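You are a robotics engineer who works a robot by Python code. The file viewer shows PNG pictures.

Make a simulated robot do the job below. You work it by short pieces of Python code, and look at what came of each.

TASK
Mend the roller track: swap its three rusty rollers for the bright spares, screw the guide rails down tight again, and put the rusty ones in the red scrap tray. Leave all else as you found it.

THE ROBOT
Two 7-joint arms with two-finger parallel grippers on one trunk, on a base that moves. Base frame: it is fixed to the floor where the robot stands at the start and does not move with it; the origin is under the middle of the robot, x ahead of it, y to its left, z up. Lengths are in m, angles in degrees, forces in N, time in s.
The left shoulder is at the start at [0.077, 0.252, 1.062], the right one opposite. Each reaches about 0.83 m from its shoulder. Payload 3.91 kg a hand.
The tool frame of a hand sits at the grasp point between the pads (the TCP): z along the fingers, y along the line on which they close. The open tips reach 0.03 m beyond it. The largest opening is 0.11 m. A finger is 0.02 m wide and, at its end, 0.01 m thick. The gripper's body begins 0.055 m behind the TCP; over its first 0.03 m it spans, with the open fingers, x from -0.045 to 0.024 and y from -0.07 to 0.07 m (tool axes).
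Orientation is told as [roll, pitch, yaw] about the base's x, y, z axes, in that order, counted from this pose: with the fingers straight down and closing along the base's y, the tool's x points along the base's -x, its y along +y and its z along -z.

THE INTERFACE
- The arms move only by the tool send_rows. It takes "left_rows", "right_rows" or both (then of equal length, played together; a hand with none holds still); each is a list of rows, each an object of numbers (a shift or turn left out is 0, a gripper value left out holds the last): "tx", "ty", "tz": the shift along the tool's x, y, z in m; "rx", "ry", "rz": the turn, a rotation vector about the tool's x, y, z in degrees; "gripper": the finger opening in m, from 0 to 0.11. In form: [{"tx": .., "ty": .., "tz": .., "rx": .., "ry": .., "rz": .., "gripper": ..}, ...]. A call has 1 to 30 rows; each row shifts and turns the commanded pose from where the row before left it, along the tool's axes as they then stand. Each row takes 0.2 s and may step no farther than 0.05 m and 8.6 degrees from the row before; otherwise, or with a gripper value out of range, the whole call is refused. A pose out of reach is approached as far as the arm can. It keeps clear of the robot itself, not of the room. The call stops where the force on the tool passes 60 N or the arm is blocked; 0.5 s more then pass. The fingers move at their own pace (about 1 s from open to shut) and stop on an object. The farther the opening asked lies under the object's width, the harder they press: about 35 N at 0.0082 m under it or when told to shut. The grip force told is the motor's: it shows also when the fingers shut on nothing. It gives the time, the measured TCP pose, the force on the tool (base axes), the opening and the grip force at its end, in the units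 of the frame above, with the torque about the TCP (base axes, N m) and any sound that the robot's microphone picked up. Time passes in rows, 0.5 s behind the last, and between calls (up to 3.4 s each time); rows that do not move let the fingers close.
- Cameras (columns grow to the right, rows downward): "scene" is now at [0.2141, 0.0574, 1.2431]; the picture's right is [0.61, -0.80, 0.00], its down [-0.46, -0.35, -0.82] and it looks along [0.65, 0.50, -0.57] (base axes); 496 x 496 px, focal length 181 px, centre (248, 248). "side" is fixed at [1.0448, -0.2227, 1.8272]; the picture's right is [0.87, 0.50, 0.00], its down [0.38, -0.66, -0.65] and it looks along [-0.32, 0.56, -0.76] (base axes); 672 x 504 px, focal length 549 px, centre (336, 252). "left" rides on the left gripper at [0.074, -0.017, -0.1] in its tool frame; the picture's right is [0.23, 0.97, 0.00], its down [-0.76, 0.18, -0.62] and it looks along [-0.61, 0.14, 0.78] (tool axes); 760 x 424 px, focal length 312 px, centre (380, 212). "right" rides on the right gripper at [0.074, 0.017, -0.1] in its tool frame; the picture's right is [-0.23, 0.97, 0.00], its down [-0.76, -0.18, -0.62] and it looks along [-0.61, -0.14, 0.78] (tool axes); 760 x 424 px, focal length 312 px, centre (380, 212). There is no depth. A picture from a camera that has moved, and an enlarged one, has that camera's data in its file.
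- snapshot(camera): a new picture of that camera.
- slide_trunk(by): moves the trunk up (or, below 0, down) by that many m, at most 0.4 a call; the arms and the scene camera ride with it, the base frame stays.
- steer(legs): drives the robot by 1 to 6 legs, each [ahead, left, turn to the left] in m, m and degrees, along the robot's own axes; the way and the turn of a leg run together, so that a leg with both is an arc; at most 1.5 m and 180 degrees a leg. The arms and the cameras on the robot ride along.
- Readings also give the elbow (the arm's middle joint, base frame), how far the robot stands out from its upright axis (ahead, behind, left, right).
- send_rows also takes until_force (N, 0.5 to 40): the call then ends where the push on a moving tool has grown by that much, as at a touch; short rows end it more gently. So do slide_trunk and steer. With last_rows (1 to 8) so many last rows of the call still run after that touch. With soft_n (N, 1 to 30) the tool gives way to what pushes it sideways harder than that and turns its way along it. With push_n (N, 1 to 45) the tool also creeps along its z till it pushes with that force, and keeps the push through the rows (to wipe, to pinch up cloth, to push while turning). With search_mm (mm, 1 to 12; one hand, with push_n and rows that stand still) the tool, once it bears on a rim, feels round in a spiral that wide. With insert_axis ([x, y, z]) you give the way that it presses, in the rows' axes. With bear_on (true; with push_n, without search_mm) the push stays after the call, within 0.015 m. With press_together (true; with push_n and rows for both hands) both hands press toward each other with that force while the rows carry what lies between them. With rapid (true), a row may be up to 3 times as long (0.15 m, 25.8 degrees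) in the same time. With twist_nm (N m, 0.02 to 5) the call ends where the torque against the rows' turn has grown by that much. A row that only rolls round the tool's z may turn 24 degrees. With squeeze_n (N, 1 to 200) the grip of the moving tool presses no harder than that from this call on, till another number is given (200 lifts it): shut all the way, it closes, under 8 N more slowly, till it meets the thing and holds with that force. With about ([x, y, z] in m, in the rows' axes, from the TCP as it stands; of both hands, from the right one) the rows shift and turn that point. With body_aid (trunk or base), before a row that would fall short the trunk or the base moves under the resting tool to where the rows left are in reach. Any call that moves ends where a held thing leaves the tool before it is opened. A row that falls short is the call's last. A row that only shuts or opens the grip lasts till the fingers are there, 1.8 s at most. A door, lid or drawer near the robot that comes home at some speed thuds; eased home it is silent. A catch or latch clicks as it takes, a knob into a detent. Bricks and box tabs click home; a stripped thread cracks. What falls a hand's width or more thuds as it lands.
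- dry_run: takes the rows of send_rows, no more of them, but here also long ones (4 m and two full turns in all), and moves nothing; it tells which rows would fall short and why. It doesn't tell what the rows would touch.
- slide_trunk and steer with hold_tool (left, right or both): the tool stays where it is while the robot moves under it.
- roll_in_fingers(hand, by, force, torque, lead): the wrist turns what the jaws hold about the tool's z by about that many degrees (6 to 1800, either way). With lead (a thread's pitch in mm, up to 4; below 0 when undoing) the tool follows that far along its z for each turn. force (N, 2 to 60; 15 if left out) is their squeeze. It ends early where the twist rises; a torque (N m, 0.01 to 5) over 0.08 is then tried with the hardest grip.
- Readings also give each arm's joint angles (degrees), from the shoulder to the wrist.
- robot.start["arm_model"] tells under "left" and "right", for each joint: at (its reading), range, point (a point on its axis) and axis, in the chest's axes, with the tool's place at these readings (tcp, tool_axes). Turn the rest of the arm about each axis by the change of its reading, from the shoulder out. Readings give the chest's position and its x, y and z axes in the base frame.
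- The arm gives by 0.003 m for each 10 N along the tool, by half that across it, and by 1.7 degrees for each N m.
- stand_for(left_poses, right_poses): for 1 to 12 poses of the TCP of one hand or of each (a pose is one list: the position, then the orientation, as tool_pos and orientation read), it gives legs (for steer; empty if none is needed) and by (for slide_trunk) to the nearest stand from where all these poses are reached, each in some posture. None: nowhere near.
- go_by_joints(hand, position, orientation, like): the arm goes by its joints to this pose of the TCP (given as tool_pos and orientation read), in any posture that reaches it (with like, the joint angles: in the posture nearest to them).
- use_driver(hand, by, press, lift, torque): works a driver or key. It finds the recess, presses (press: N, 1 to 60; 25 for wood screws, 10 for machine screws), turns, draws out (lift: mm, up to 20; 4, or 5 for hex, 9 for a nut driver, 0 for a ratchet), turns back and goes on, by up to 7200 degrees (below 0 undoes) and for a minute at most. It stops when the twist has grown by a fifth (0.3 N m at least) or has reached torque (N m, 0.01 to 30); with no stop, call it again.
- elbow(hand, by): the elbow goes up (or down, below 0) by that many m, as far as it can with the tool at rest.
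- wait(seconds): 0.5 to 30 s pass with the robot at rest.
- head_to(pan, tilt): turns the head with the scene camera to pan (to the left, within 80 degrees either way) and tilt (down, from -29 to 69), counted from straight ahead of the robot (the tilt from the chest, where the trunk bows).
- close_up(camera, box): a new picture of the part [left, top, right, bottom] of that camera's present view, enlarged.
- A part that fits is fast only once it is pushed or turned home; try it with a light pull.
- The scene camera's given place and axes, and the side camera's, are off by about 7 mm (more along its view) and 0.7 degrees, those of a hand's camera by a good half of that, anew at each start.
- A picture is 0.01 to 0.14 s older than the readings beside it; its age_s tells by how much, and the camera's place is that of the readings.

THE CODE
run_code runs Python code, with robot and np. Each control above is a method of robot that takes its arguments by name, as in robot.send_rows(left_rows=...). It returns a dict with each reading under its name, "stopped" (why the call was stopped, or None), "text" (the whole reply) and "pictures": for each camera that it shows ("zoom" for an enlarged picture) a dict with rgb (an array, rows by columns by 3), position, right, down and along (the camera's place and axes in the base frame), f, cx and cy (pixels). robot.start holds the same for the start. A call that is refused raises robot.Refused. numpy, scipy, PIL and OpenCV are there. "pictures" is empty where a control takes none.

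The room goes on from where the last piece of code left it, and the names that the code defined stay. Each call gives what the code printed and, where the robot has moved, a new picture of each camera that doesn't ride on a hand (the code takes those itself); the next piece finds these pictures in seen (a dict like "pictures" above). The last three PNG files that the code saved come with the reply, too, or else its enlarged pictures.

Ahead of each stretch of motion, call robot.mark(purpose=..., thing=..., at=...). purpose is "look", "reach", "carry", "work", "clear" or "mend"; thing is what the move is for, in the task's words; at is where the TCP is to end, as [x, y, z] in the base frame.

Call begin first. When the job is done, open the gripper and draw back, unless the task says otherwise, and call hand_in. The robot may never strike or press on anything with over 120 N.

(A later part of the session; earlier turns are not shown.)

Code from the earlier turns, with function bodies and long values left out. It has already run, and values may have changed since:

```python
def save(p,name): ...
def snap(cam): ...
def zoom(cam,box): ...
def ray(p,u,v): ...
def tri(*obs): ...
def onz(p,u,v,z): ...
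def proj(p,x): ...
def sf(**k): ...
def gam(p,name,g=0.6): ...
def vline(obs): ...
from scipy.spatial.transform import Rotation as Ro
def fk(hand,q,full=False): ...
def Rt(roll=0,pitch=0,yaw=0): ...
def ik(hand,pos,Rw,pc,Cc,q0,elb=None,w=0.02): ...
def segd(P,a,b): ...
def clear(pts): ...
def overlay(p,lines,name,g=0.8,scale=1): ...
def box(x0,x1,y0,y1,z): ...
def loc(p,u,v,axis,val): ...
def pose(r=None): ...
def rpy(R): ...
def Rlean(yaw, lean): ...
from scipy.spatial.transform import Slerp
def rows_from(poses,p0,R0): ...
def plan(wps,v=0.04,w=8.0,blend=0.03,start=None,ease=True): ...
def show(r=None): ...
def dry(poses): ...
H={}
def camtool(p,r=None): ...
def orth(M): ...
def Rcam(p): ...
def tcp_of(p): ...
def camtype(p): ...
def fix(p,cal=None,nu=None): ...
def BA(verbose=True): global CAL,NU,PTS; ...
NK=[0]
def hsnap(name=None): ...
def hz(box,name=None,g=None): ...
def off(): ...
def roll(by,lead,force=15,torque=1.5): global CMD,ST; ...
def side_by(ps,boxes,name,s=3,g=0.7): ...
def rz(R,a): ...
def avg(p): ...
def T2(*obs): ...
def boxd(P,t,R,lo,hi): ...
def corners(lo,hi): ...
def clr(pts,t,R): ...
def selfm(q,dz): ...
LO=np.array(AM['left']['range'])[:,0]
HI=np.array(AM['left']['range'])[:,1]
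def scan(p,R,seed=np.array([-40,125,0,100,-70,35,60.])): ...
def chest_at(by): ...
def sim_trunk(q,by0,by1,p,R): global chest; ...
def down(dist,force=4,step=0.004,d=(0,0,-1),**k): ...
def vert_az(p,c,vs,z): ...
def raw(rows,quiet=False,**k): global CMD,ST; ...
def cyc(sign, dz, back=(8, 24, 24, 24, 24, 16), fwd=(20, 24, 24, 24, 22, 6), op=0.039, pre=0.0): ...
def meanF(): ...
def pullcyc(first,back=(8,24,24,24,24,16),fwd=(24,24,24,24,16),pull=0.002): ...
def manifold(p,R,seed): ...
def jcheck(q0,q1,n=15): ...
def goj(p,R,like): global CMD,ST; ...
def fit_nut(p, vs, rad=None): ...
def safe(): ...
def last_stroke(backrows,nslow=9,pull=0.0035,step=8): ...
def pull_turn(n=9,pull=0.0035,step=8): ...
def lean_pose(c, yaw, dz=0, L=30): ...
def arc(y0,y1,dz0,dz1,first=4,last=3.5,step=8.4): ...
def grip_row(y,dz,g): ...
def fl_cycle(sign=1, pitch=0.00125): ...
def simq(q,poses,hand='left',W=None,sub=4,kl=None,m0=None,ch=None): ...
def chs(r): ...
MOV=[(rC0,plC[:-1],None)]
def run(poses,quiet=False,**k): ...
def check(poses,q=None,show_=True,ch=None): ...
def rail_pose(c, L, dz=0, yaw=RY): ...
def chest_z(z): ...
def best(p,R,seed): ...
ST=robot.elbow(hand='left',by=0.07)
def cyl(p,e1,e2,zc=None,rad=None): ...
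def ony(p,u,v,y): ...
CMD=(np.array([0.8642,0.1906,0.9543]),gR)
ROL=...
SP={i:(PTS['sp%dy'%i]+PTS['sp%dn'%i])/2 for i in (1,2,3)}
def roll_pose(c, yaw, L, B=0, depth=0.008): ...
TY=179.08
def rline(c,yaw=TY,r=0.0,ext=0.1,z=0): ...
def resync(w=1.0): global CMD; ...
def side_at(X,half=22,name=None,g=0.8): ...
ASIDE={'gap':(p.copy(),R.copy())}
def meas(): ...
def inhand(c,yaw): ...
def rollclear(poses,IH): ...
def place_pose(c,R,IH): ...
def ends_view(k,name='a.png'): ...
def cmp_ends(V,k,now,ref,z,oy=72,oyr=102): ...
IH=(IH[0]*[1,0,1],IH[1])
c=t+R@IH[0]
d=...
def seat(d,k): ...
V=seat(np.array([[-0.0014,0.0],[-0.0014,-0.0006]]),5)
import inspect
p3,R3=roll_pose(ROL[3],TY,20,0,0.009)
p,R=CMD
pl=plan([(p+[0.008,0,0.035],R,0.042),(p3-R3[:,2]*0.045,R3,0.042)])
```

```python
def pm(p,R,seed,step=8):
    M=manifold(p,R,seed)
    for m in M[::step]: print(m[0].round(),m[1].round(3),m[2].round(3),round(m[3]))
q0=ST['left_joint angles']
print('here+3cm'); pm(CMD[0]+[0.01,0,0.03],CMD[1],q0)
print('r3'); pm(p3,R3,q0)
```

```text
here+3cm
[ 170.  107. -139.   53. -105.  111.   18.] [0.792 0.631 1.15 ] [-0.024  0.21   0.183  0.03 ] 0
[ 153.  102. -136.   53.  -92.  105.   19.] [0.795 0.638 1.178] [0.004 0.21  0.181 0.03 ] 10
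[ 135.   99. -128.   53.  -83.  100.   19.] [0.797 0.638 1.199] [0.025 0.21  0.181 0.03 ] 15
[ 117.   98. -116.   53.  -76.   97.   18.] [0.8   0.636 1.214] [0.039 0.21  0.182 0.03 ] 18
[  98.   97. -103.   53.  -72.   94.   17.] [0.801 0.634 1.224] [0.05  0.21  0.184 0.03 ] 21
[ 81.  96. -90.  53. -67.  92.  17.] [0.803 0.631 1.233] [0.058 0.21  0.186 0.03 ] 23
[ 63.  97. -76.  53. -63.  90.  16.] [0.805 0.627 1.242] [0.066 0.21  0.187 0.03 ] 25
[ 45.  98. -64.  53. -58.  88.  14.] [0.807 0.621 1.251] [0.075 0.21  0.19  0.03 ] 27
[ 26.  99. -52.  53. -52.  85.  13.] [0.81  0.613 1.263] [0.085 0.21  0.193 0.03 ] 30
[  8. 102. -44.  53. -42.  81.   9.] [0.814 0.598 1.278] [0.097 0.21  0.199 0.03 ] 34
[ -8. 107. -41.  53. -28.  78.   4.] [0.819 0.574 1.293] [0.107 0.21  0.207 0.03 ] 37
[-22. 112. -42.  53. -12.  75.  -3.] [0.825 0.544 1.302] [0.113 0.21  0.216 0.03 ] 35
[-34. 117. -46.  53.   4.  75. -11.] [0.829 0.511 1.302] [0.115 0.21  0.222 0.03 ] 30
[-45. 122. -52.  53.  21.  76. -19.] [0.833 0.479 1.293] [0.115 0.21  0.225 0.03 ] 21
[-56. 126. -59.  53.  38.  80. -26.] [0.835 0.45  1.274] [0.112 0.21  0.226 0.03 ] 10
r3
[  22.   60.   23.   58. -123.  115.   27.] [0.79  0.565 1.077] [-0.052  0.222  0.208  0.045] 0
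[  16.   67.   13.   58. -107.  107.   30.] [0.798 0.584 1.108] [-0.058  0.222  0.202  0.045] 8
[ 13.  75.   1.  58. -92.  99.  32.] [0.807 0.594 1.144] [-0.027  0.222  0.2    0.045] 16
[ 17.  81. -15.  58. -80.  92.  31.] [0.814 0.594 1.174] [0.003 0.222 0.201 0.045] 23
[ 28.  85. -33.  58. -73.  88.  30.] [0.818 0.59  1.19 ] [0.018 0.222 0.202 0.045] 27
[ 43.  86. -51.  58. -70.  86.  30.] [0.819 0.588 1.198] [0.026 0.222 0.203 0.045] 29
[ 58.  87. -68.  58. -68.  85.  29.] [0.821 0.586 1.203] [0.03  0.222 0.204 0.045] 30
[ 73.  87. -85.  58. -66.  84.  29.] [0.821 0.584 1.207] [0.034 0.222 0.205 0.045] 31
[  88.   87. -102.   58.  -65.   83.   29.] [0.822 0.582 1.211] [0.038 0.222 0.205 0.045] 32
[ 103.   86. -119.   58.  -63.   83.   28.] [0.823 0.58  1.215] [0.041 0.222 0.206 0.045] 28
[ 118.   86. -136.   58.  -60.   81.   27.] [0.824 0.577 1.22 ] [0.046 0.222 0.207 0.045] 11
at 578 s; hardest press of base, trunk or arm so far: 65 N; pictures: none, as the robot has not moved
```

```python
sd=[-22,112,-42,53,-12,75,-3]
print('r3'); pm(p3,R3,sd,6)
pc2,Rc2=roll_pose(SP[2],89.0,20,6,0.009); print(pc2,rpy(Rc2))
for m in MOV[-9:]:
    print(m[0]['left_joint angles'],m[0]['left_tool_pos'],m[0]['chest position'][2],len(m[1]),m[1][-1][0].round(3),np.round(rpy(m[1][-1][1])),m[2])
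```

```text
r3
[-66. 137. -49.  58.  46.  75. -20.] [0.822 0.378 1.248] [0.123 0.222 0.226 0.045] 0
[-60. 133. -42.  58.  33.  71. -15.] [0.827 0.4   1.265] [0.121 0.222 0.226 0.045] 6
[-55. 129. -35.  58.  21.  68.  -9.] [0.831 0.424 1.276] [0.117 0.222 0.226 0.045] 11
[-50. 124. -29.  58.   8.  67.  -3.] [0.833 0.45  1.282] [0.112 0.222 0.226 0.045] 16
[-45. 119. -22.  58.  -5.  67.   4.] [0.835 0.476 1.282] [0.106 0.222 0.225 0.045] 21
[-41. 114. -15.  58. -17.  68.  10.] [0.835 0.502 1.277] [0.099 0.222 0.223 0.045] 25
[-38. 108.  -7.  58. -30.  70.  16.] [0.833 0.527 1.267] [0.088 0.222 0.219 0.045] 28
[-38. 103.   3.  58. -42.  74.  21.] [0.831 0.549 1.253] [0.075 0.222 0.215 0.045] 28
[-41.  99.  15.  58. -51.  77.  25.] [0.828 0.564 1.238] [0.062 0.222 0.211 0.045] 25
[-49.  96.  28.  58. -56.  80.  26.] [0.826 0.572 1.228] [0.053 0.222 0.209 0.045] 17
[-60.  95.  41.  58. -60.  81.  27.] [0.825 0.577 1.221] [0.047 0.222 0.207 0.045] 6
[0.6803 0.2949 0.8887] [  6.382  -19.8858  86.8212]
[17.2, 112.7, -66.5, 82.6, -39.6, 39.0, 15.9] [1.0071, 0.5664, 0.9164] 1.2314 4 [1.007 0.566 0.917] [  0.   0. 179.] [17.7, 112.5, -66.8, 82.3, -39.1, 39.3, 15.3]
[17.7, 112.5, -66.8, 82.3, -39.1, 39.3, 15.3] [1.007, 0.5667, 0.9163] 1.2314 5 [1.007 0.566 0.942] [  0.   0. 179.] [18.8, 115.9, -67.1, 84.0, -38.0, 41.0, 14.9]
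[18.8, 115.9, -67.1, 84.0, -38.0, 41.0, 14.9] [1.007, 0.5649, 0.9417] 1.2314 17 [0.739 0.303 0.961] [ 4.  0. 89.] [-13.1, 130.9, -11.5, 132.4, -80.0, 32.7, 14.9]
[-13.1, 130.9, -11.5, 132.4, -80.0, 32.7, 14.9] [0.741, 0.3019, 0.9599] 1.2324 5 [0.739 0.303 0.903] [ 4.  0. 89.] [-27.4, 131.7, -7.2, 128.8, -92.4, 26.1, 26.0]
[-30.5, 131.1, -5.9, 128.0, -96.2, 25.6, 29.0] [0.7409, 0.3017, 0.8926] 1.2314 9 [0.685 0.294 0.932] [  6. -20.  87.] [-36.7, 133.6, 15.5, 127.8, -73.7, 53.9, 24.4]
[-36.7, 133.6, 15.5, 127.8, -73.7, 53.9, 24.4] [0.6841, 0.2949, 0.9324] 1.2312 4 [0.681 0.294 0.892] [  6. -20.  87.] [-44.8, 136.1, 16.5, 124.7, -77.3, 48.9, 26.9]
[-44.8, 136.1, 16.5, 124.7, -77.3, 48.9, 26.9] [0.6808, 0.292, 0.8925] 1.2312 4 [0.681 0.294 0.892] [  6. -20.  87.] [-44.9, 136.2, 16.6, 124.8, -77.5, 48.9, 26.7]
[-44.9, 136.2, 16.6, 124.8, -77.5, 48.9, 26.7] [0.6805, 0.2919, 0.8924] 1.2312 4 [0.681 0.294 0.912] [  6. -20.  87.] [-42.8, 134.4, 17.4, 125.8, -76.3, 51.9, 26.0]
[-42.8, 134.4, 17.4, 125.8, -76.3, 51.9, 26.0] [0.6813, 0.2919, 0.9115] 1.233 19 [1.017 0.566 0.94 ] [  0. -20. 179.] [12.8, 100.8, -49.8, 57.1, -42.4, 76.7, 10.6]
at 578 s; hardest press of base, trunk or arm so far: 65 N; pictures: none, as the robot has not moved
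```

```python
p,R=CMD
tgt=p-R[:,2]*0.025+[0,-0.004,0]
robot.mark(purpose='clear',thing='spare roller in slot 5',at=[float(a) for a in tgt])
run([(p-R[:,2]*0.006,R,None),(p-R[:,2]*0.016,R,0.042),(p-R[:,2]*0.023+[0,-0.002,0],R,0.042),(tgt,R,0.042)])
print(safe())
q1,e=selfm(ST['left_joint angles'],0.03);print(q1.round(),e)
pl=plan([(p3-R3[:,2]*0.045,R3,0.042)])
check(pl); q=check(pl,q1)
pl2=plan([(p3,R3,None)],start=pl[-1][:2]);check(pl2,q)
```

```text
t 578.6 tcp [1.0253, 0.5616, 0.9557] [-0.4, -20.0, 179.3] F [0.0, 0.0, -0.2] M [0.01, -0.01, -0.02] w 0.0417 gf 0.1
  q [12.6, 100.3, -45.7, 54.1, -45.0, 80.6, 11.2] elb [0.8165, 0.6026, 1.2669] chest [0.2715, 0.3874, 1.2343] stopped: None
   ["left joints allow a turn about the tool's z of: [180.0, -190.0]", 'hardest press of base, trunk or arm so far: 65 N']
[0.087  0.2038 0.1992 0.0327]
[-25. 112. -41.  54. -11.  73.  -3.] [0.829  0.5388 1.2956]
n 5 clear [0.013 0.209 0.2   0.03 ] at [4 0 0 4] ens [0.013, 0.015, 0.033] err 0.0 q [ 23.  83. -14.  56. -83.  98.  31.] elb [0.819 0.589 1.184] margin J6 17
n 5 clear [0.113 0.209 0.219 0.03 ] at [0 0 0 4] ens [0.113, 0.113, 0.082] err 0.0 q [-37. 119. -24.  56.  -9.  72.   6.] elb [0.834 0.486 1.3  ] margin J2 28
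n 3 clear [0.105 0.222 0.226 0.035] at [2 2 0 0] ens [0.105, 0.105, 0.085] err 0.0 q [-43. 118. -21.  59.  -9.  66.   6.] elb [0.837 0.485 1.284] margin J1 23
at 579 s; hardest press of base, trunk or arm so far: 65 N; pictures: scene, side
```

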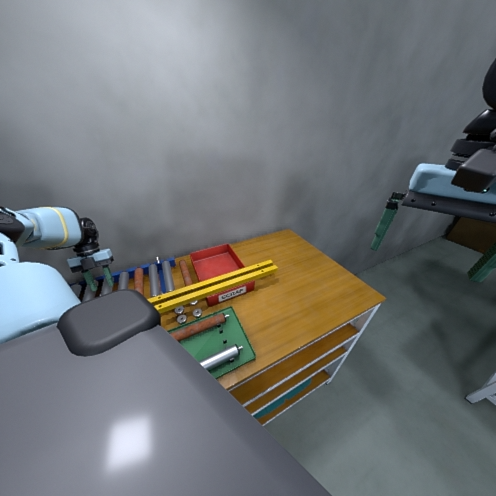

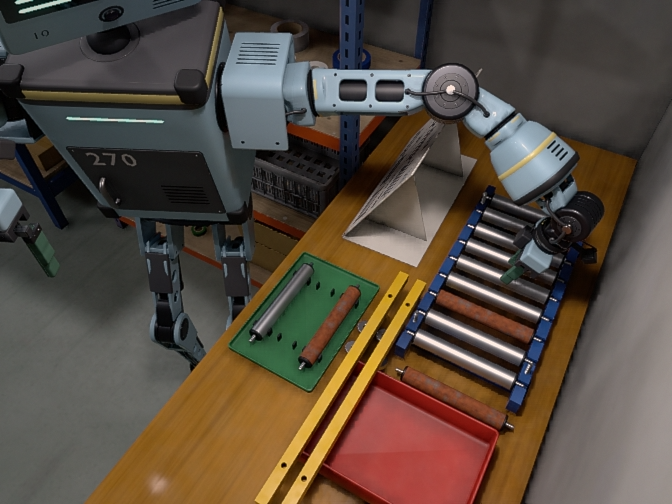

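```python
hsnap();off();resync();print(CMD[0])
robot.mark(purpose='reach',thing='rusty roller 3',at=[float(a) for a in p3])
ST=robot.elbow(hand='left',by=0.03);show();print(safe())
pl=plan([(p3-R3[:,2]*0.042,R3,0.042)])
q=check(pl)
```

```text
off mm [ -1.8  -2.2 -10.6] [-1.9 -1.7 -9.8] rot [-0.13  0.06  0.12]
[1.0252 0.5618 0.9561]
t 580.3 tcp [1.0264, 0.5614, 0.9574] [0.0, -20.0, 179.2] F [0.6, 0.1, 1.2] M [-0.03, 0.03, -0.02] w 0.0417 gf 0.1
  q [-15.1, 109.4, -41.5, 54.8, -19.4, 74.1, 0.3] elb [0.8253, 0.554, 1.2959] chest [0.2717, 0.3838, 1.2292] stopped: None
   ['hardest press of base, trunk or arm so far: 65 N']
[0.104  0.2051 0.2168 0.0316]
n 5 clear [0.105 0.206 0.218 0.031] at [0 0 0 4] ens [0.105, 0.105, 0.052] err 0.0 q [-31. 114. -20.  56. -20.  73.  11.] elb [0.833 0.507 1.292] margin J2 33
at 580 s; hardest press of base, trunk or arm so far: 65 N; pictures: scene, side
```

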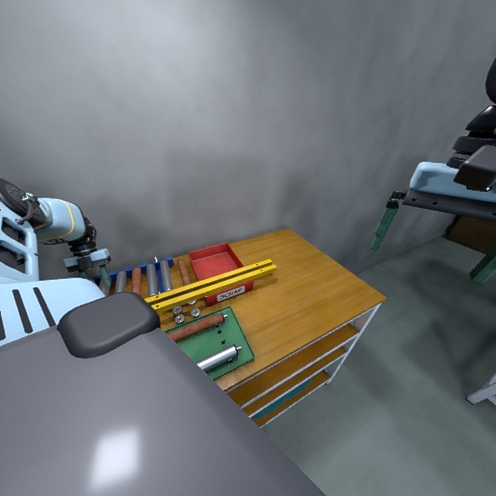

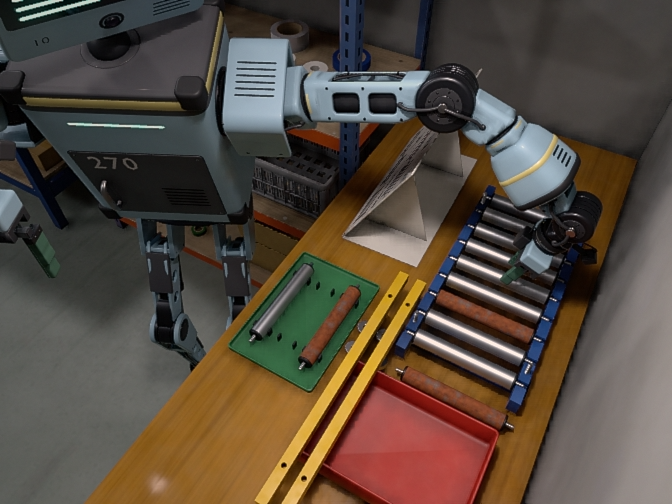

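```python
run(pl);print(safe())
h=hsnap();off()
q=fix(h)
lines=[(rline(ROL[3],r=0,z=0.016),'lime'),(rline(ROL[3],r=0.016),'cyan'),(rline(ROL[3],r=-0.016),'cyan')]
overlay(q,lines,'a.png',scale=2)
```

```text
t 581.7 tcp [1.0269, 0.4551, 0.9541] [0.2, -20.3, 179.1] F [-0.3, -0.1, -0.5] M [0.01, 0.01, -0.01] w 0.0417 gf 0.1
  q [-30.9, 114.3, -19.7, 56.4, -20.3, 73.8, 11.3] elb [0.8329, 0.5086, 1.2916] chest [0.2715, 0.3851, 1.2291] stopped: None
   ["left joints allow a turn about the tool's z of: [200.0, -190.0]", 'hardest press of base, trunk or arm so far: 65 N']
[0.1074 0.2401 0.2253 0.0306]
off mm [-0.2 -0.8 -0.1] [-0.3 -1.3  0.8] rot [-0.19  0.16  0.14]
at 582 s; hardest press of base, trunk or arm so far: 65 N; pictures: scene, side, a.png
```

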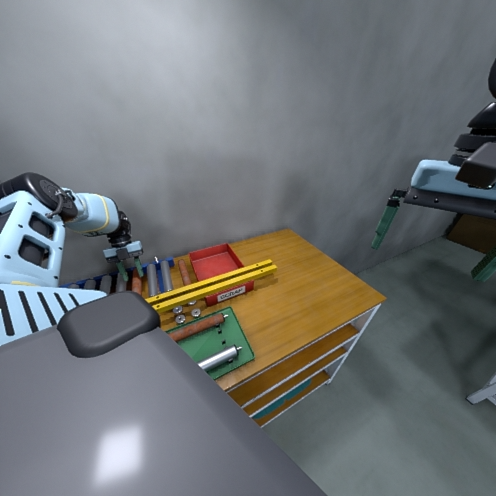

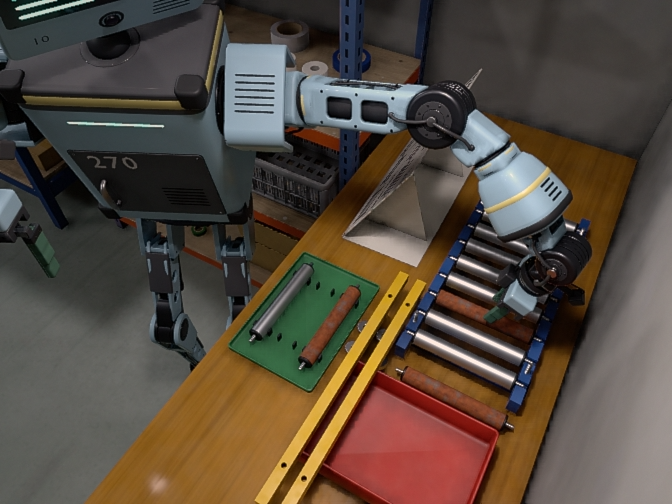

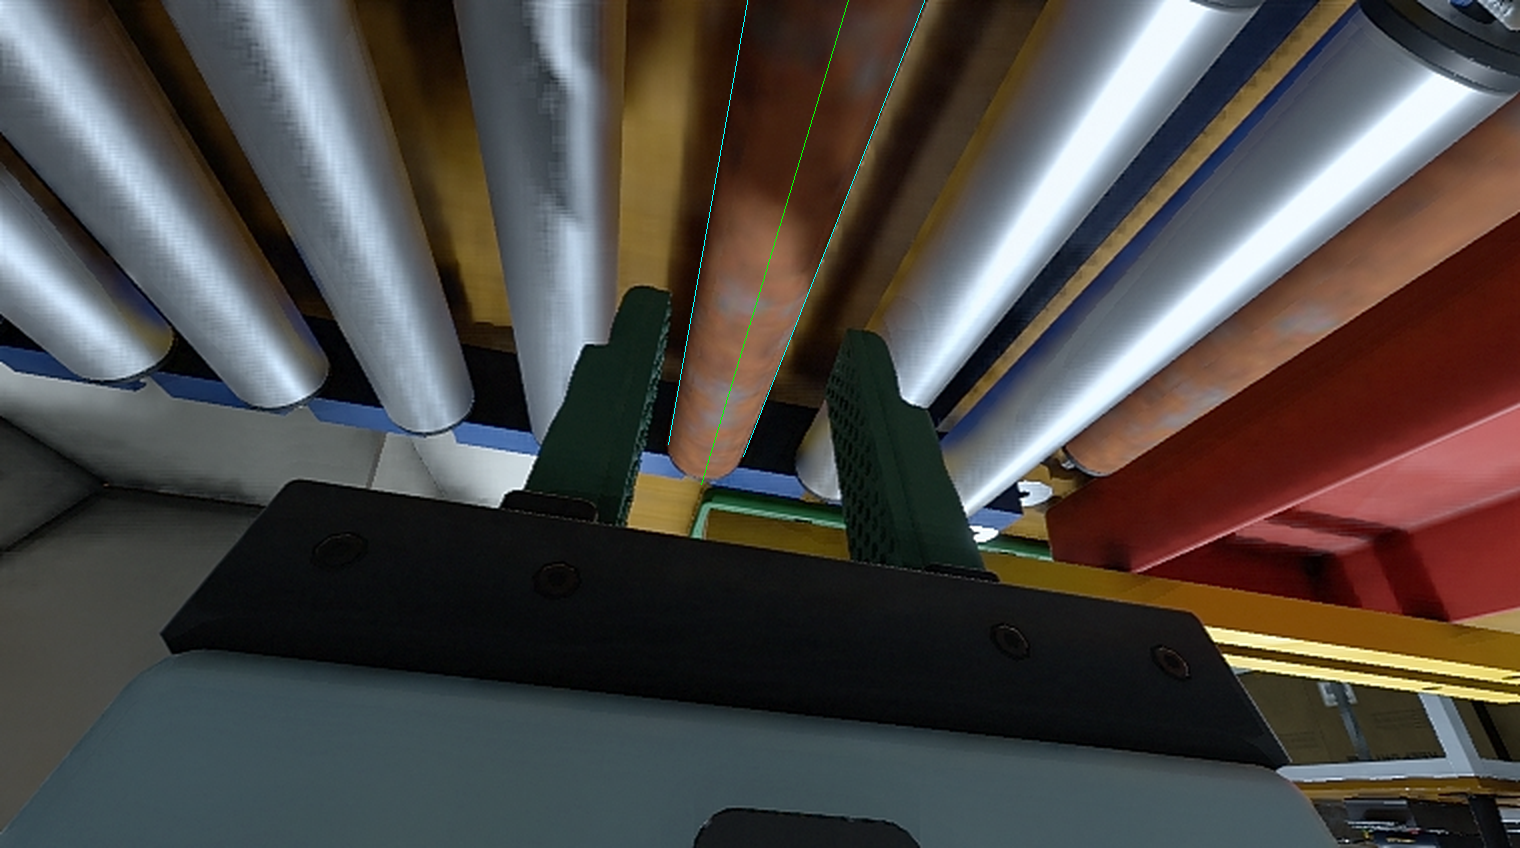

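```python
p3c=p3+[0,0.0008,0]
pl=plan([(p3c,R3,None)],v=0.014)
run(pl+[(p3c,R3,0.0)]);print(safe())
h=hsnap('a.png');off()
IH=inhand(ROL[3],TY);print(IH)
```

```text
t 583.5 tcp [1.0122, 0.4583, 0.914] [0.3, -20.2, 179.1] F [0.9, -1.7, -0.3] M [-0.01, 0.09, 0.0] w 0.0309 gf 34.9
  q [-35.4, 112.4, -16.5, 59.3, -20.8, 68.2, 11.6] elb [0.8359, 0.5114, 1.2764] chest [0.2713, 0.3848, 1.2291] stopped: None
   ["left joints allow a turn about the tool's z of: [200.0, -190.0]", 'hardest press of base, trunk or arm so far: 65 N']
[0.0955 0.2198 0.2253 0.0455]
off mm [-0.5  1.4 -0.7] [-1.6 -0.4  0.1] rot [-0.31  0.16  0.09]
(array([0.0009, 0.0012, 0.0203]), array([-0.9386, -0.0019,  0.3449]))
at 584 s; hardest press of base, trunk or arm so far: 65 N; pictures: scene, side, a.png
```

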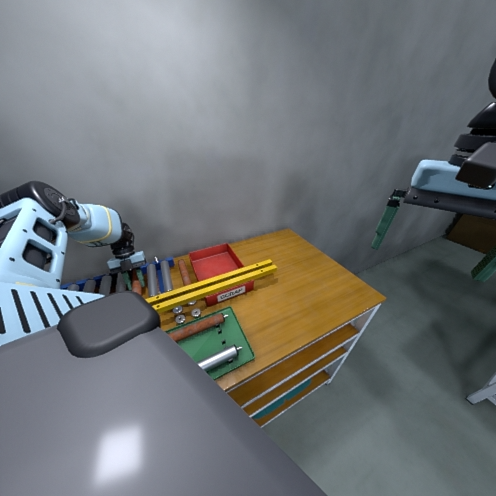

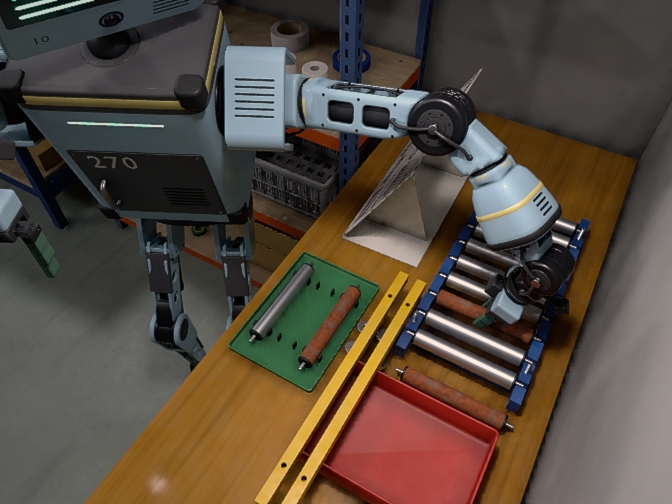

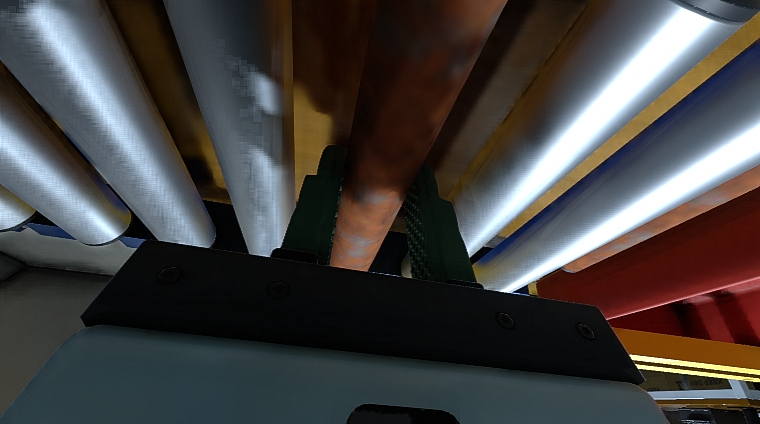

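```python
IH=(np.array([IH[0][0],0,IH[0][2]]),IH[1])
p,R=CMD
_,Rc2=roll_pose(SP[2],89.0,20,6,0.009);pc2=place_pose(SP[2],Rc2,IH);print(pc2)
sl=Slerp([0,1],Ro.from_matrix([R,Rc2]))
pl=plan([(p+[0,0,0.03],R,None)],v=0.012)
wps=[(p+[0,0,0.075],R,None),(np.array([0.90,0.37,1.0]),sl(0.42).as_matrix(),None),(np.array([0.73,0.305,0.995]),sl(0.95).as_matrix(),None),(pc2+[0,0,0.06],Rc2,None),(pc2+[0,0,0.016],Rc2,None)]
pl2=plan(wps,start=pl[-1][:2],v=0.036)
q=check(pl+pl2);print(rollclear(pl+pl2,IH))
for P,R_,_ in pl2:
    c=P+R_@IH[0];u=R_@IH[1];print(P.round(3),(c-0.118*u).round(3),(c+0.118*u).round(3))
pl3=plan([(pc2,Rc2,None)],start=pl2[-1][:2]);check(pl3,q)
```

```text
[0.6803 0.296  0.8884]
n 22 clear [0.098 0.176 0.224 0.045] at [ 0 12  6  0] ens [0.098, 0.098, 0.079] err 0.0 q [-39. 145.   8. 127. -69.  40.  22.] elb [0.78  0.34  1.359] margin J2 2
0.08418474094126378
[1.013 0.457 0.961] [1.125 0.455 0.941] [0.889 0.459 0.941]
[1.007 0.453 0.987] [1.119 0.449 0.968] [0.883 0.457 0.967]
[0.987 0.437 0.992] [1.097 0.418 0.972] [0.864 0.458 0.973]
[0.964 0.419 0.994] [1.07  0.385 0.974] [0.845 0.456 0.976]
[0.94  0.401 0.996] [1.041 0.353 0.975] [0.828 0.454 0.979]
[0.917 0.384 0.998] [1.01  0.322 0.977] [0.813 0.451 0.981]
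[0.892 0.368 0.999] [0.976 0.295 0.978] [0.798 0.449 0.982]
[0.865 0.357 0.999] [0.938 0.272 0.978] [0.782 0.449 0.982]
[0.838 0.346 0.998] [0.898 0.253 0.977] [0.768 0.449 0.981]
[0.81  0.336 0.997] [0.857 0.235 0.976] [0.754 0.447 0.98 ]
[0.782 0.325 0.997] [0.815 0.218 0.976] [0.742 0.443 0.979]
[0.755 0.314 0.996] [0.773 0.204 0.976] [0.731 0.436 0.977]
[0.728 0.306 0.989] [0.732 0.194 0.969] [0.719 0.43  0.969]
[0.701 0.3   0.968] [0.7   0.188 0.948] [0.697 0.424 0.948]
[0.681 0.296 0.939] [0.677 0.184 0.92 ] [0.682 0.42  0.92 ]
[0.68  0.296 0.915] [0.676 0.184 0.896] [0.681 0.42  0.895]
[0.68  0.296 0.904] [0.676 0.184 0.885] [0.681 0.42  0.885]
n 3 clear [0.198 0.218 0.229 0.439] at [2 1 0 0] ens [0.166, 0.146, 0.179] err 0.0 q [-42. 145.   9. 125. -71.  39.  24.] elb [0.783 0.333 1.344] margin J2 2
at 584 s; hardest press of base, trunk or arm so far: 65 N; pictures: none, as the robot has not moved
```

```python
print(dry(pl+pl2))
robot.mark(purpose='carry',thing='rusty roller 3',at=[float(a) for a in pc2])
allp=plan([(p+[0,0,0.03],R,None)],v=0.012)[:-2]+[(p+[0,0,0.034],R,None)]
print([x[0][2].round(4) for x in allp])
pl2=plan(wps,start=allp[-1][:2],v=0.036)
run(allp+pl2);print(safe())
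h=hsnap('a.png');off()
V=side_at(SP[2],60,'b.png')
```

```text
every row is in reach
[np.float64(0.9188), np.float64(0.9266), np.float64(0.9356), np.float64(0.9487)]
t 588.3 tcp [0.6833, 0.2946, 0.9052] [6.7, -19.5, 86.9] F [0.5, -0.1, -3.2] M [0.02, -0.02, 0.0] w 0.0309 gf 34.8
  q [-42.4, 132.3, 17.9, 126.3, -78.2, 52.8, 26.6] elb [0.8161, 0.3892, 1.3217] chest [0.2716, 0.3847, 1.2293] stopped: None
   ["left joints allow a turn about the tool's z of: [200.0, -150.0]", 'hardest press of base, trunk or arm so far: 65 N']
[0.1625 0.219  0.2293 0.436 ]
off mm [ 3.  -1.4  0.8] [ 2.1 -1.8  0.9] rot [-0.4   0.2   0.24]
at 588 s; hardest press of base, trunk or arm so far: 65 N; pictures: scene, side, a.png, b.png
```

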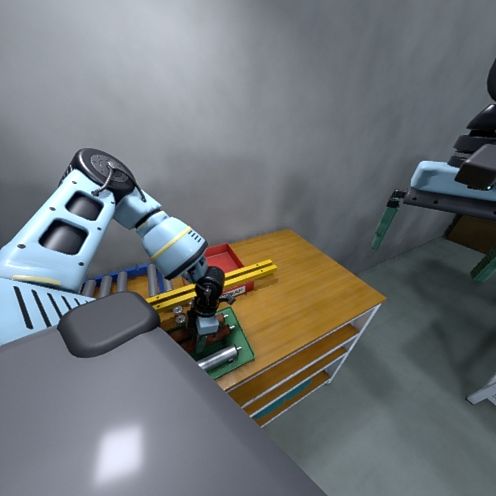

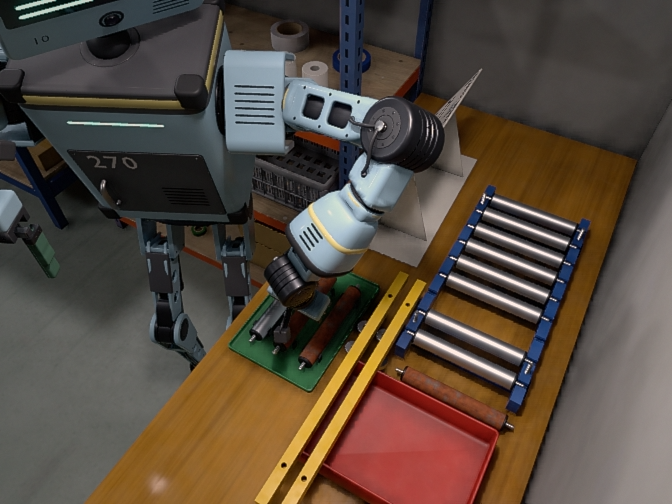

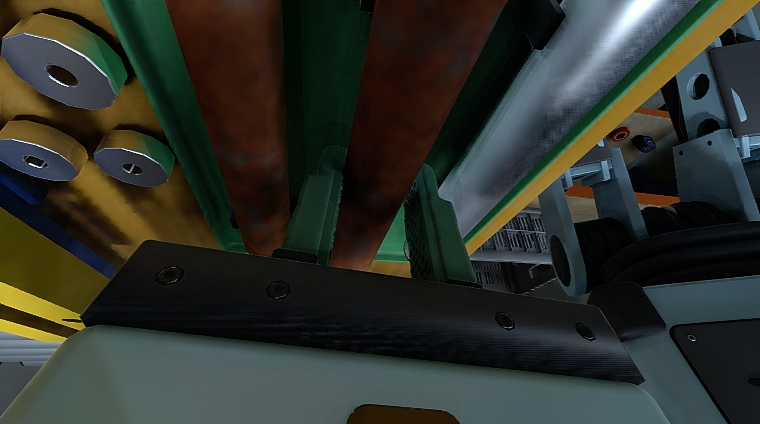

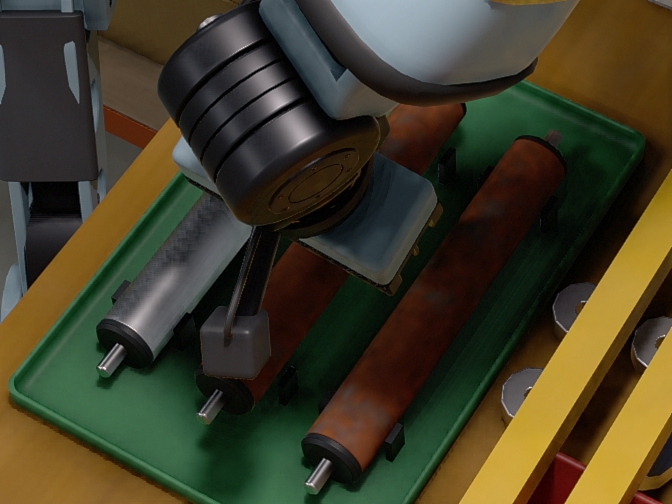

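```python
resync()
p,R=CMD
tg=place_pose(SP[2],R,IH);print(tg,p)
ps=[(np.array([tg[0],tg[1],p[2]-0.003]),R,None)]+[(np.array([tg[0],tg[1],z]),R,None) for z in np.arange(p[2]-0.007,tg[2]-0.003,-0.003)]
run(ps,until_force=5)
hsnap();off();t,R=meas();print(t+R@IH[0]-SP[2])
V=side_at(SP[2],60,'b.png')
```

```text
[0.6804 0.2961 0.8885] [0.6828 0.2944 0.9052]
t 590.2 tcp [0.6794, 0.2973, 0.8915] [6.6, -19.9, 86.7] F [0.3, 0.0, -3.0] M [-0.05, -0.01, -0.03] w 0.0309 gf 35.0
  q [-45.4, 133.5, 18.0, 125.5, -79.9, 51.1, 27.7] elb [0.813, 0.3795, 1.3137] chest [0.2714, 0.3852, 1.2292] stopped: stopped in row 6 (left hand): the force on the tool changed by as much as was asked; the commanded pose now lies on the row's line, as far along as the tool got
   ["left joints allow a turn about the tool's z of: [200.0, -150.0]", 'hardest press of base, trunk or arm so far: 65 N', "stopped in row 6 (left hand): the force on the tool changed by as much as was asked; the commanded pose now lies on the row's line, as far along as the tool got"]
off mm [0. 0. 0.] [ 1.9  0.3 -0.1] rot [-0.07 -0.05 -0.08]
[0.     0.0014 0.003 ]
at 590 s; hardest press of base, trunk or arm so far: 65 N; pictures: scene, side, b.png
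```

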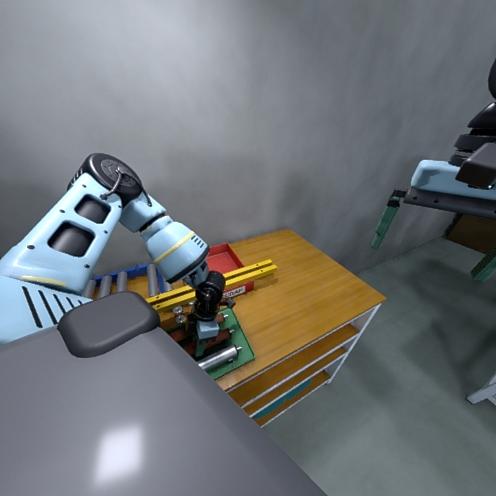

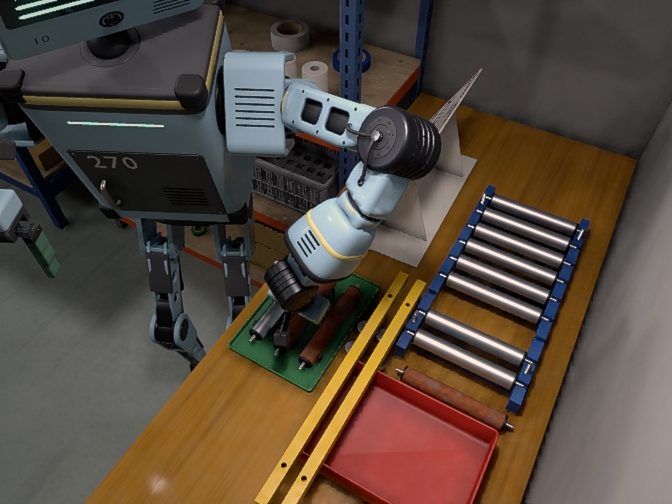

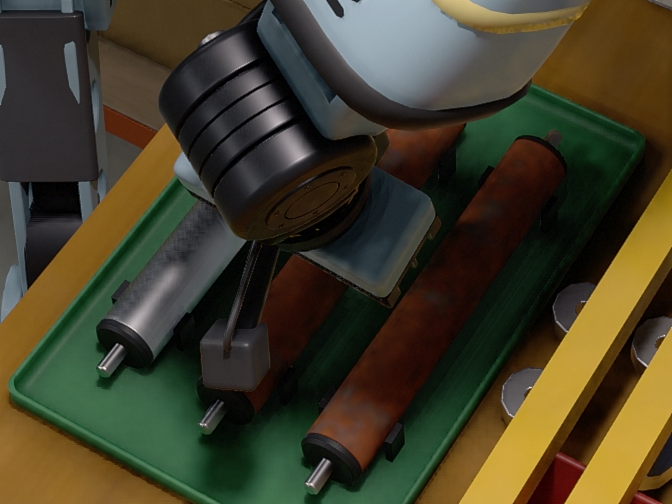

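```python
H3=H['k%d'%NK[0]];IH3=IH
resync()
ASIDE['c2']=CMD
for L,B in [(20,4),(20,6),(20,8),(20,10),(15,8),(24,6)]:
    ps1,Rs1=roll_pose(SP[1],89.0,L,B,0.009)
    print(L,B,ps1.round(4),best(ps1,Rs1,ST['left_joint angles']), best(ps1-Rs1[:,2]*0.04,Rs1,ST['left_joint angles']))
print(LO,HI)
ps1,Rs1=roll_pose(SP[1],89.0,20,7,0.0075)
p,R=CMD
pl=[(p,R,0.042)]+plan([(p-R[:,2]*0.042,R,0.042),(ps1-Rs1[:,2]*0.045,Rs1,0.042),(ps1-Rs1[:,2]*0.02,Rs1,0.042)],v=0.025,blend=0.012)
check(pl);print(dry(pl+[(ps1,Rs1,None)]))
for P,R_,_ in pl: print(P.round(3),(P+R_@[0,0,0.03]).round(3))
```

```text
20 4 [0.6199 0.2998 0.8888] q[-55. 135.  30. 132. -90.  56.  47.] clr 0.157 margin 11 q[-55. 128.  41. 133. -86.  68.  44.] clr 0.136 margin 11
20 6 [0.6206 0.2998 0.8887] q[-53. 135.  28. 132. -87.  54.  43.] clr 0.159 margin 12 q[-54. 127.  40. 133. -84.  67.  41.] clr 0.136 margin 11
20 8 [0.6212 0.2998 0.8886] q[-53. 134.  28. 131. -85.  54.  40.] clr 0.155 margin 13 q[-53. 127.  38. 132. -82.  65.  38.] clr 0.136 margin 12
20 10 [0.6219 0.2997 0.8885] q[-52. 134.  27. 130. -83.  52.  36.] clr 0.156 margin 13 q[-52. 126.  37. 131. -80.  64.  34.] clr 0.136 margin 13
15 8 [0.6214 0.3015 0.8892] q[-56. 126.  32. 134. -94.  56.  43.] clr 0.127 margin 10 q[-56. 119.  43. 135. -89.  68.  40.] clr 0.107 margin 9
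24 6 [0.6205 0.2984 0.8882] q[-56. 136.  31. 129. -83.  58.  41.] clr 0.160 margin 10 q[-52. 133.  36. 129. -78.  65.  38.] clr 0.157 margin 14
[ -66.  -23. -147.    2. -164. -115. -172.] [170. 147. 147. 144. 164. 115. 172.]
n 8 clear [0.162 0.216 0.229 0.436] at [0 0 0 2] ens [0.16, 0.146, 0.143] err 0.0 q [-46. 140.  23. 132. -79.  49.  38.] elb [0.798 0.348 1.324] margin J2 7
every row is in reach
[0.68  0.297 0.891] [0.678 0.308 0.863]
[0.681 0.294 0.901] [0.678 0.304 0.873]
[0.683 0.288 0.918] [0.68  0.298 0.89 ]
[0.671 0.283 0.931] [0.668 0.293 0.903]
[0.649 0.283 0.932] [0.646 0.294 0.904]
[0.628 0.285 0.929] [0.624 0.295 0.901]
[0.624 0.29  0.915] [0.621 0.3   0.887]
[0.623 0.292 0.909] [0.62  0.303 0.881]
at 590 s; hardest press of base, trunk or arm so far: 65 N; pictures: scene, side
```

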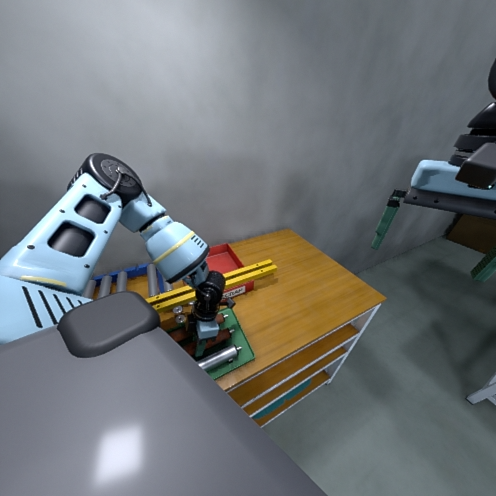

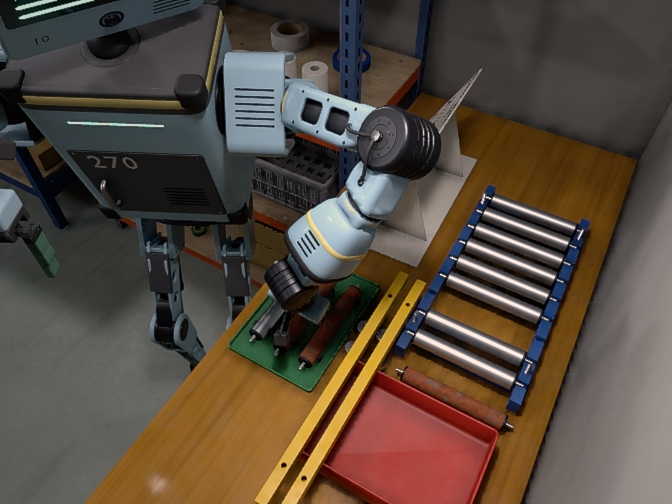

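```python
ps1,Rs1=roll_pose(SP[1],89.0,20,5,0.0075)
p,R=CMD
robot.mark(purpose='clear',thing='rusty roller 3',at=[float(a) for a in p-R[:,2]*0.046])
pl=plan([(p-R[:,2]*0.046,R,0.042),(ps1-Rs1[:,2]*0.048,Rs1,0.042),(ps1-Rs1[:,2]*0.032,Rs1,0.042)],v=0.025,blend=0.012)
run([(p,R,0.042)],quiet=True)
robot.mark(purpose='reach',thing='last bright spare roller',at=[float(a) for a in ps1])
run(pl);print(safe())
h=hsnap();off()
q=fix(h)
lines=[(rline(SP[1],89,r=0,z=0.016),'lime'),(rline(SP[1],89,r=0.016),'cyan'),(rline(SP[1],89,r=-0.016),'cyan')]
overlay(q,lines,'a.png',scale=2)
V=side_at(SP[2],60,'b.png')
```

```text
t 592.5 tcp [0.6218, 0.2878, 0.9208] [5.2, -19.7, 87.4] F [-0.1, 0.0, 0.2] M [-0.02, 0.02, 0.0] w 0.042 gf 0.0
  q [-48.3, 136.1, 28.7, 132.8, -82.0, 55.8, 42.4] elb [0.8068, 0.3626, 1.3168] chest [0.2718, 0.3863, 1.2314] stopped: None
   ["left joints allow a turn about the tool's z of: [210.0, -130.0]", 'hardest press of base, trunk or arm so far: 65 N']
[0.1724 0.2322 0.2278 0.5014]
off mm [-1.  -0.5  0.7] [-2.7  0.8 -0.6] rot [-0.25 -0.09  0.11]
at 592 s; hardest press of base, trunk or arm so far: 65 N; pictures: scene, side, a.png, b.png
```

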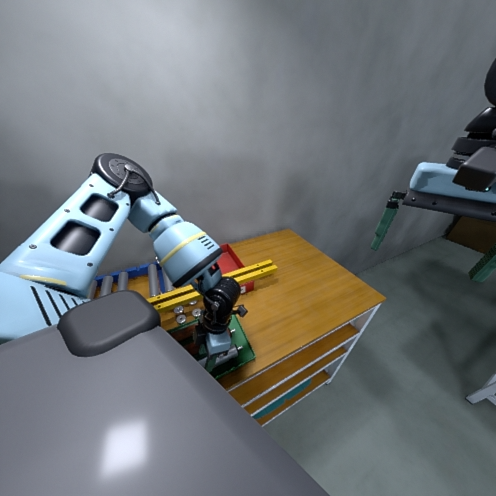

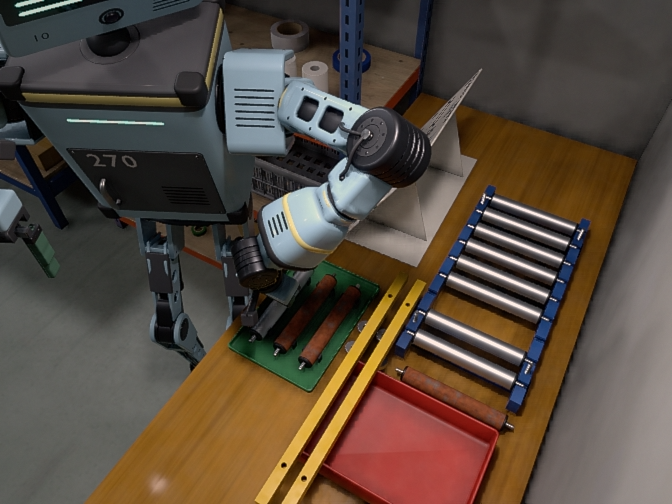

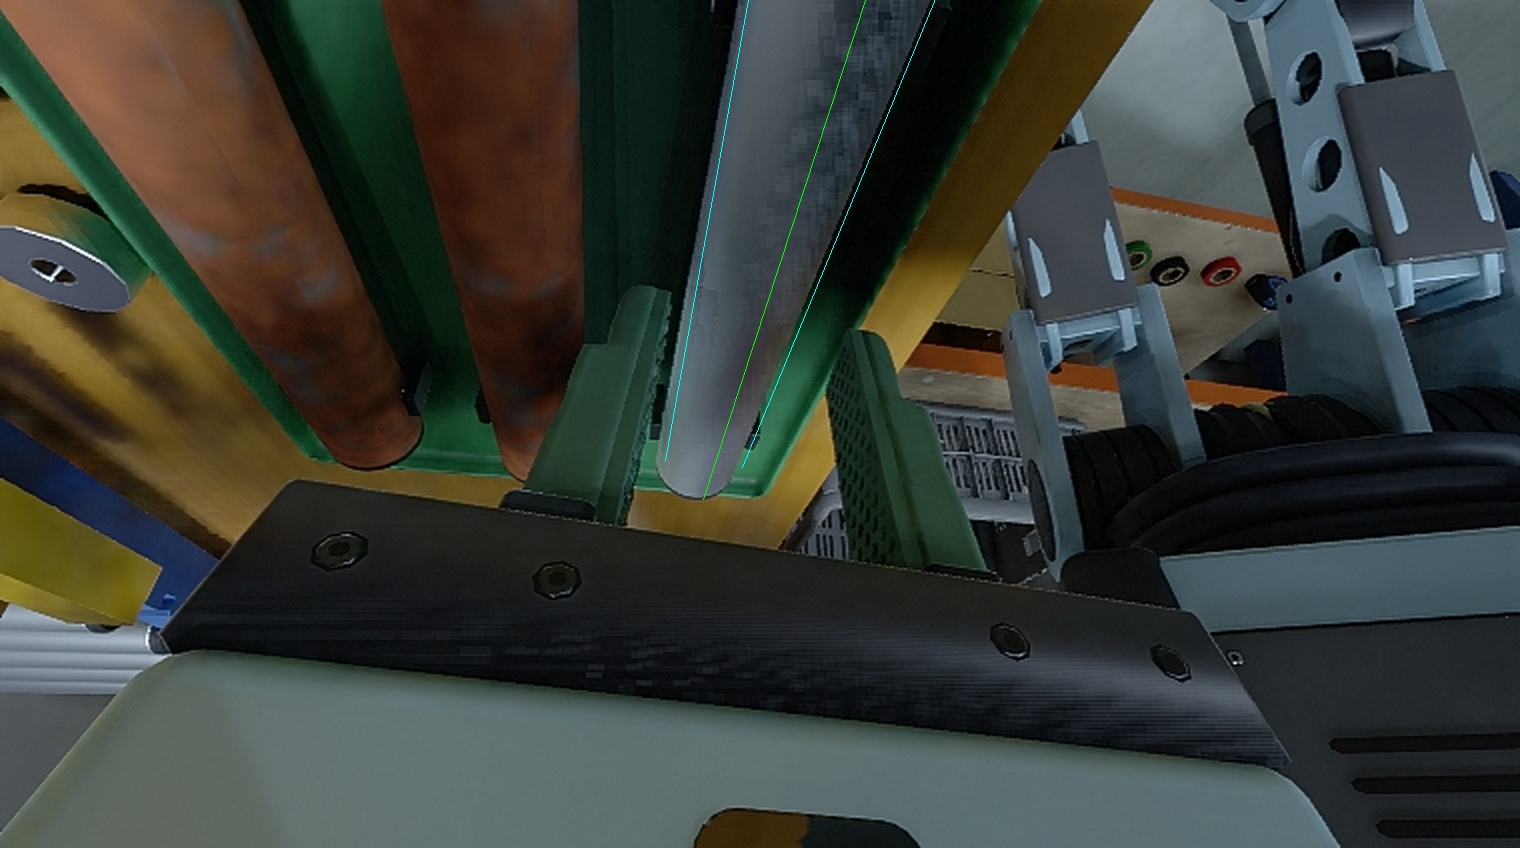

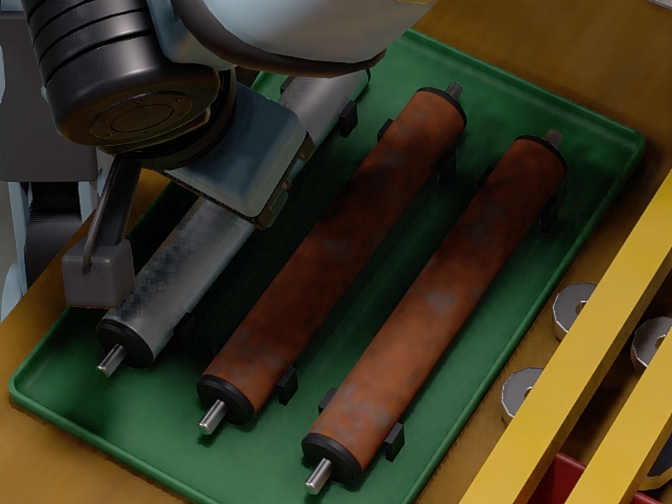

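```python
resync()
SP1=np.array([SP[1][0],SP[1][1],0.8712])
ps1,Rs1=roll_pose(SP1,89.0,20,5,0.009);print(ps1)
pl=plan([(ps1,Rs1,None)],v=0.012)
run(pl+[(ps1,Rs1,None)],quiet=False)
h=hsnap();off()
overlay(fix(h),[(rline(SP1,89,r=0,z=0.016),'lime'),(rline(SP1,89,r=0.016),'cyan'),(rline(SP1,89,r=-0.016),'cyan')],'a.png',scale=2)
```

```text
[0.6202 0.2998 0.8909]
t 593.7 tcp [0.6199, 0.2993, 0.8891] [5.2, -19.7, 87.4] F [0.0, -0.1, 0.0] M [0.0, 0.02, 0.01] w 0.042 gf 0.0
  q [-53.1, 137.1, 26.8, 131.8, -87.7, 52.3, 45.2] elb [0.8086, 0.3531, 1.2945] chest [0.2716, 0.3866, 1.2314] stopped: None
   ["left joints allow a turn about the tool's z of: [210.0, -130.0]", 'hardest press of base, trunk or arm so far: 65 N']
off mm [-0.3 -0.5 -1.8] [0.7 0.5 0.1] rot [-0.36 -0.06  0.26]
at 594 s; hardest press of base, trunk or arm so far: 65 N; pictures: scene, side, a.png
```

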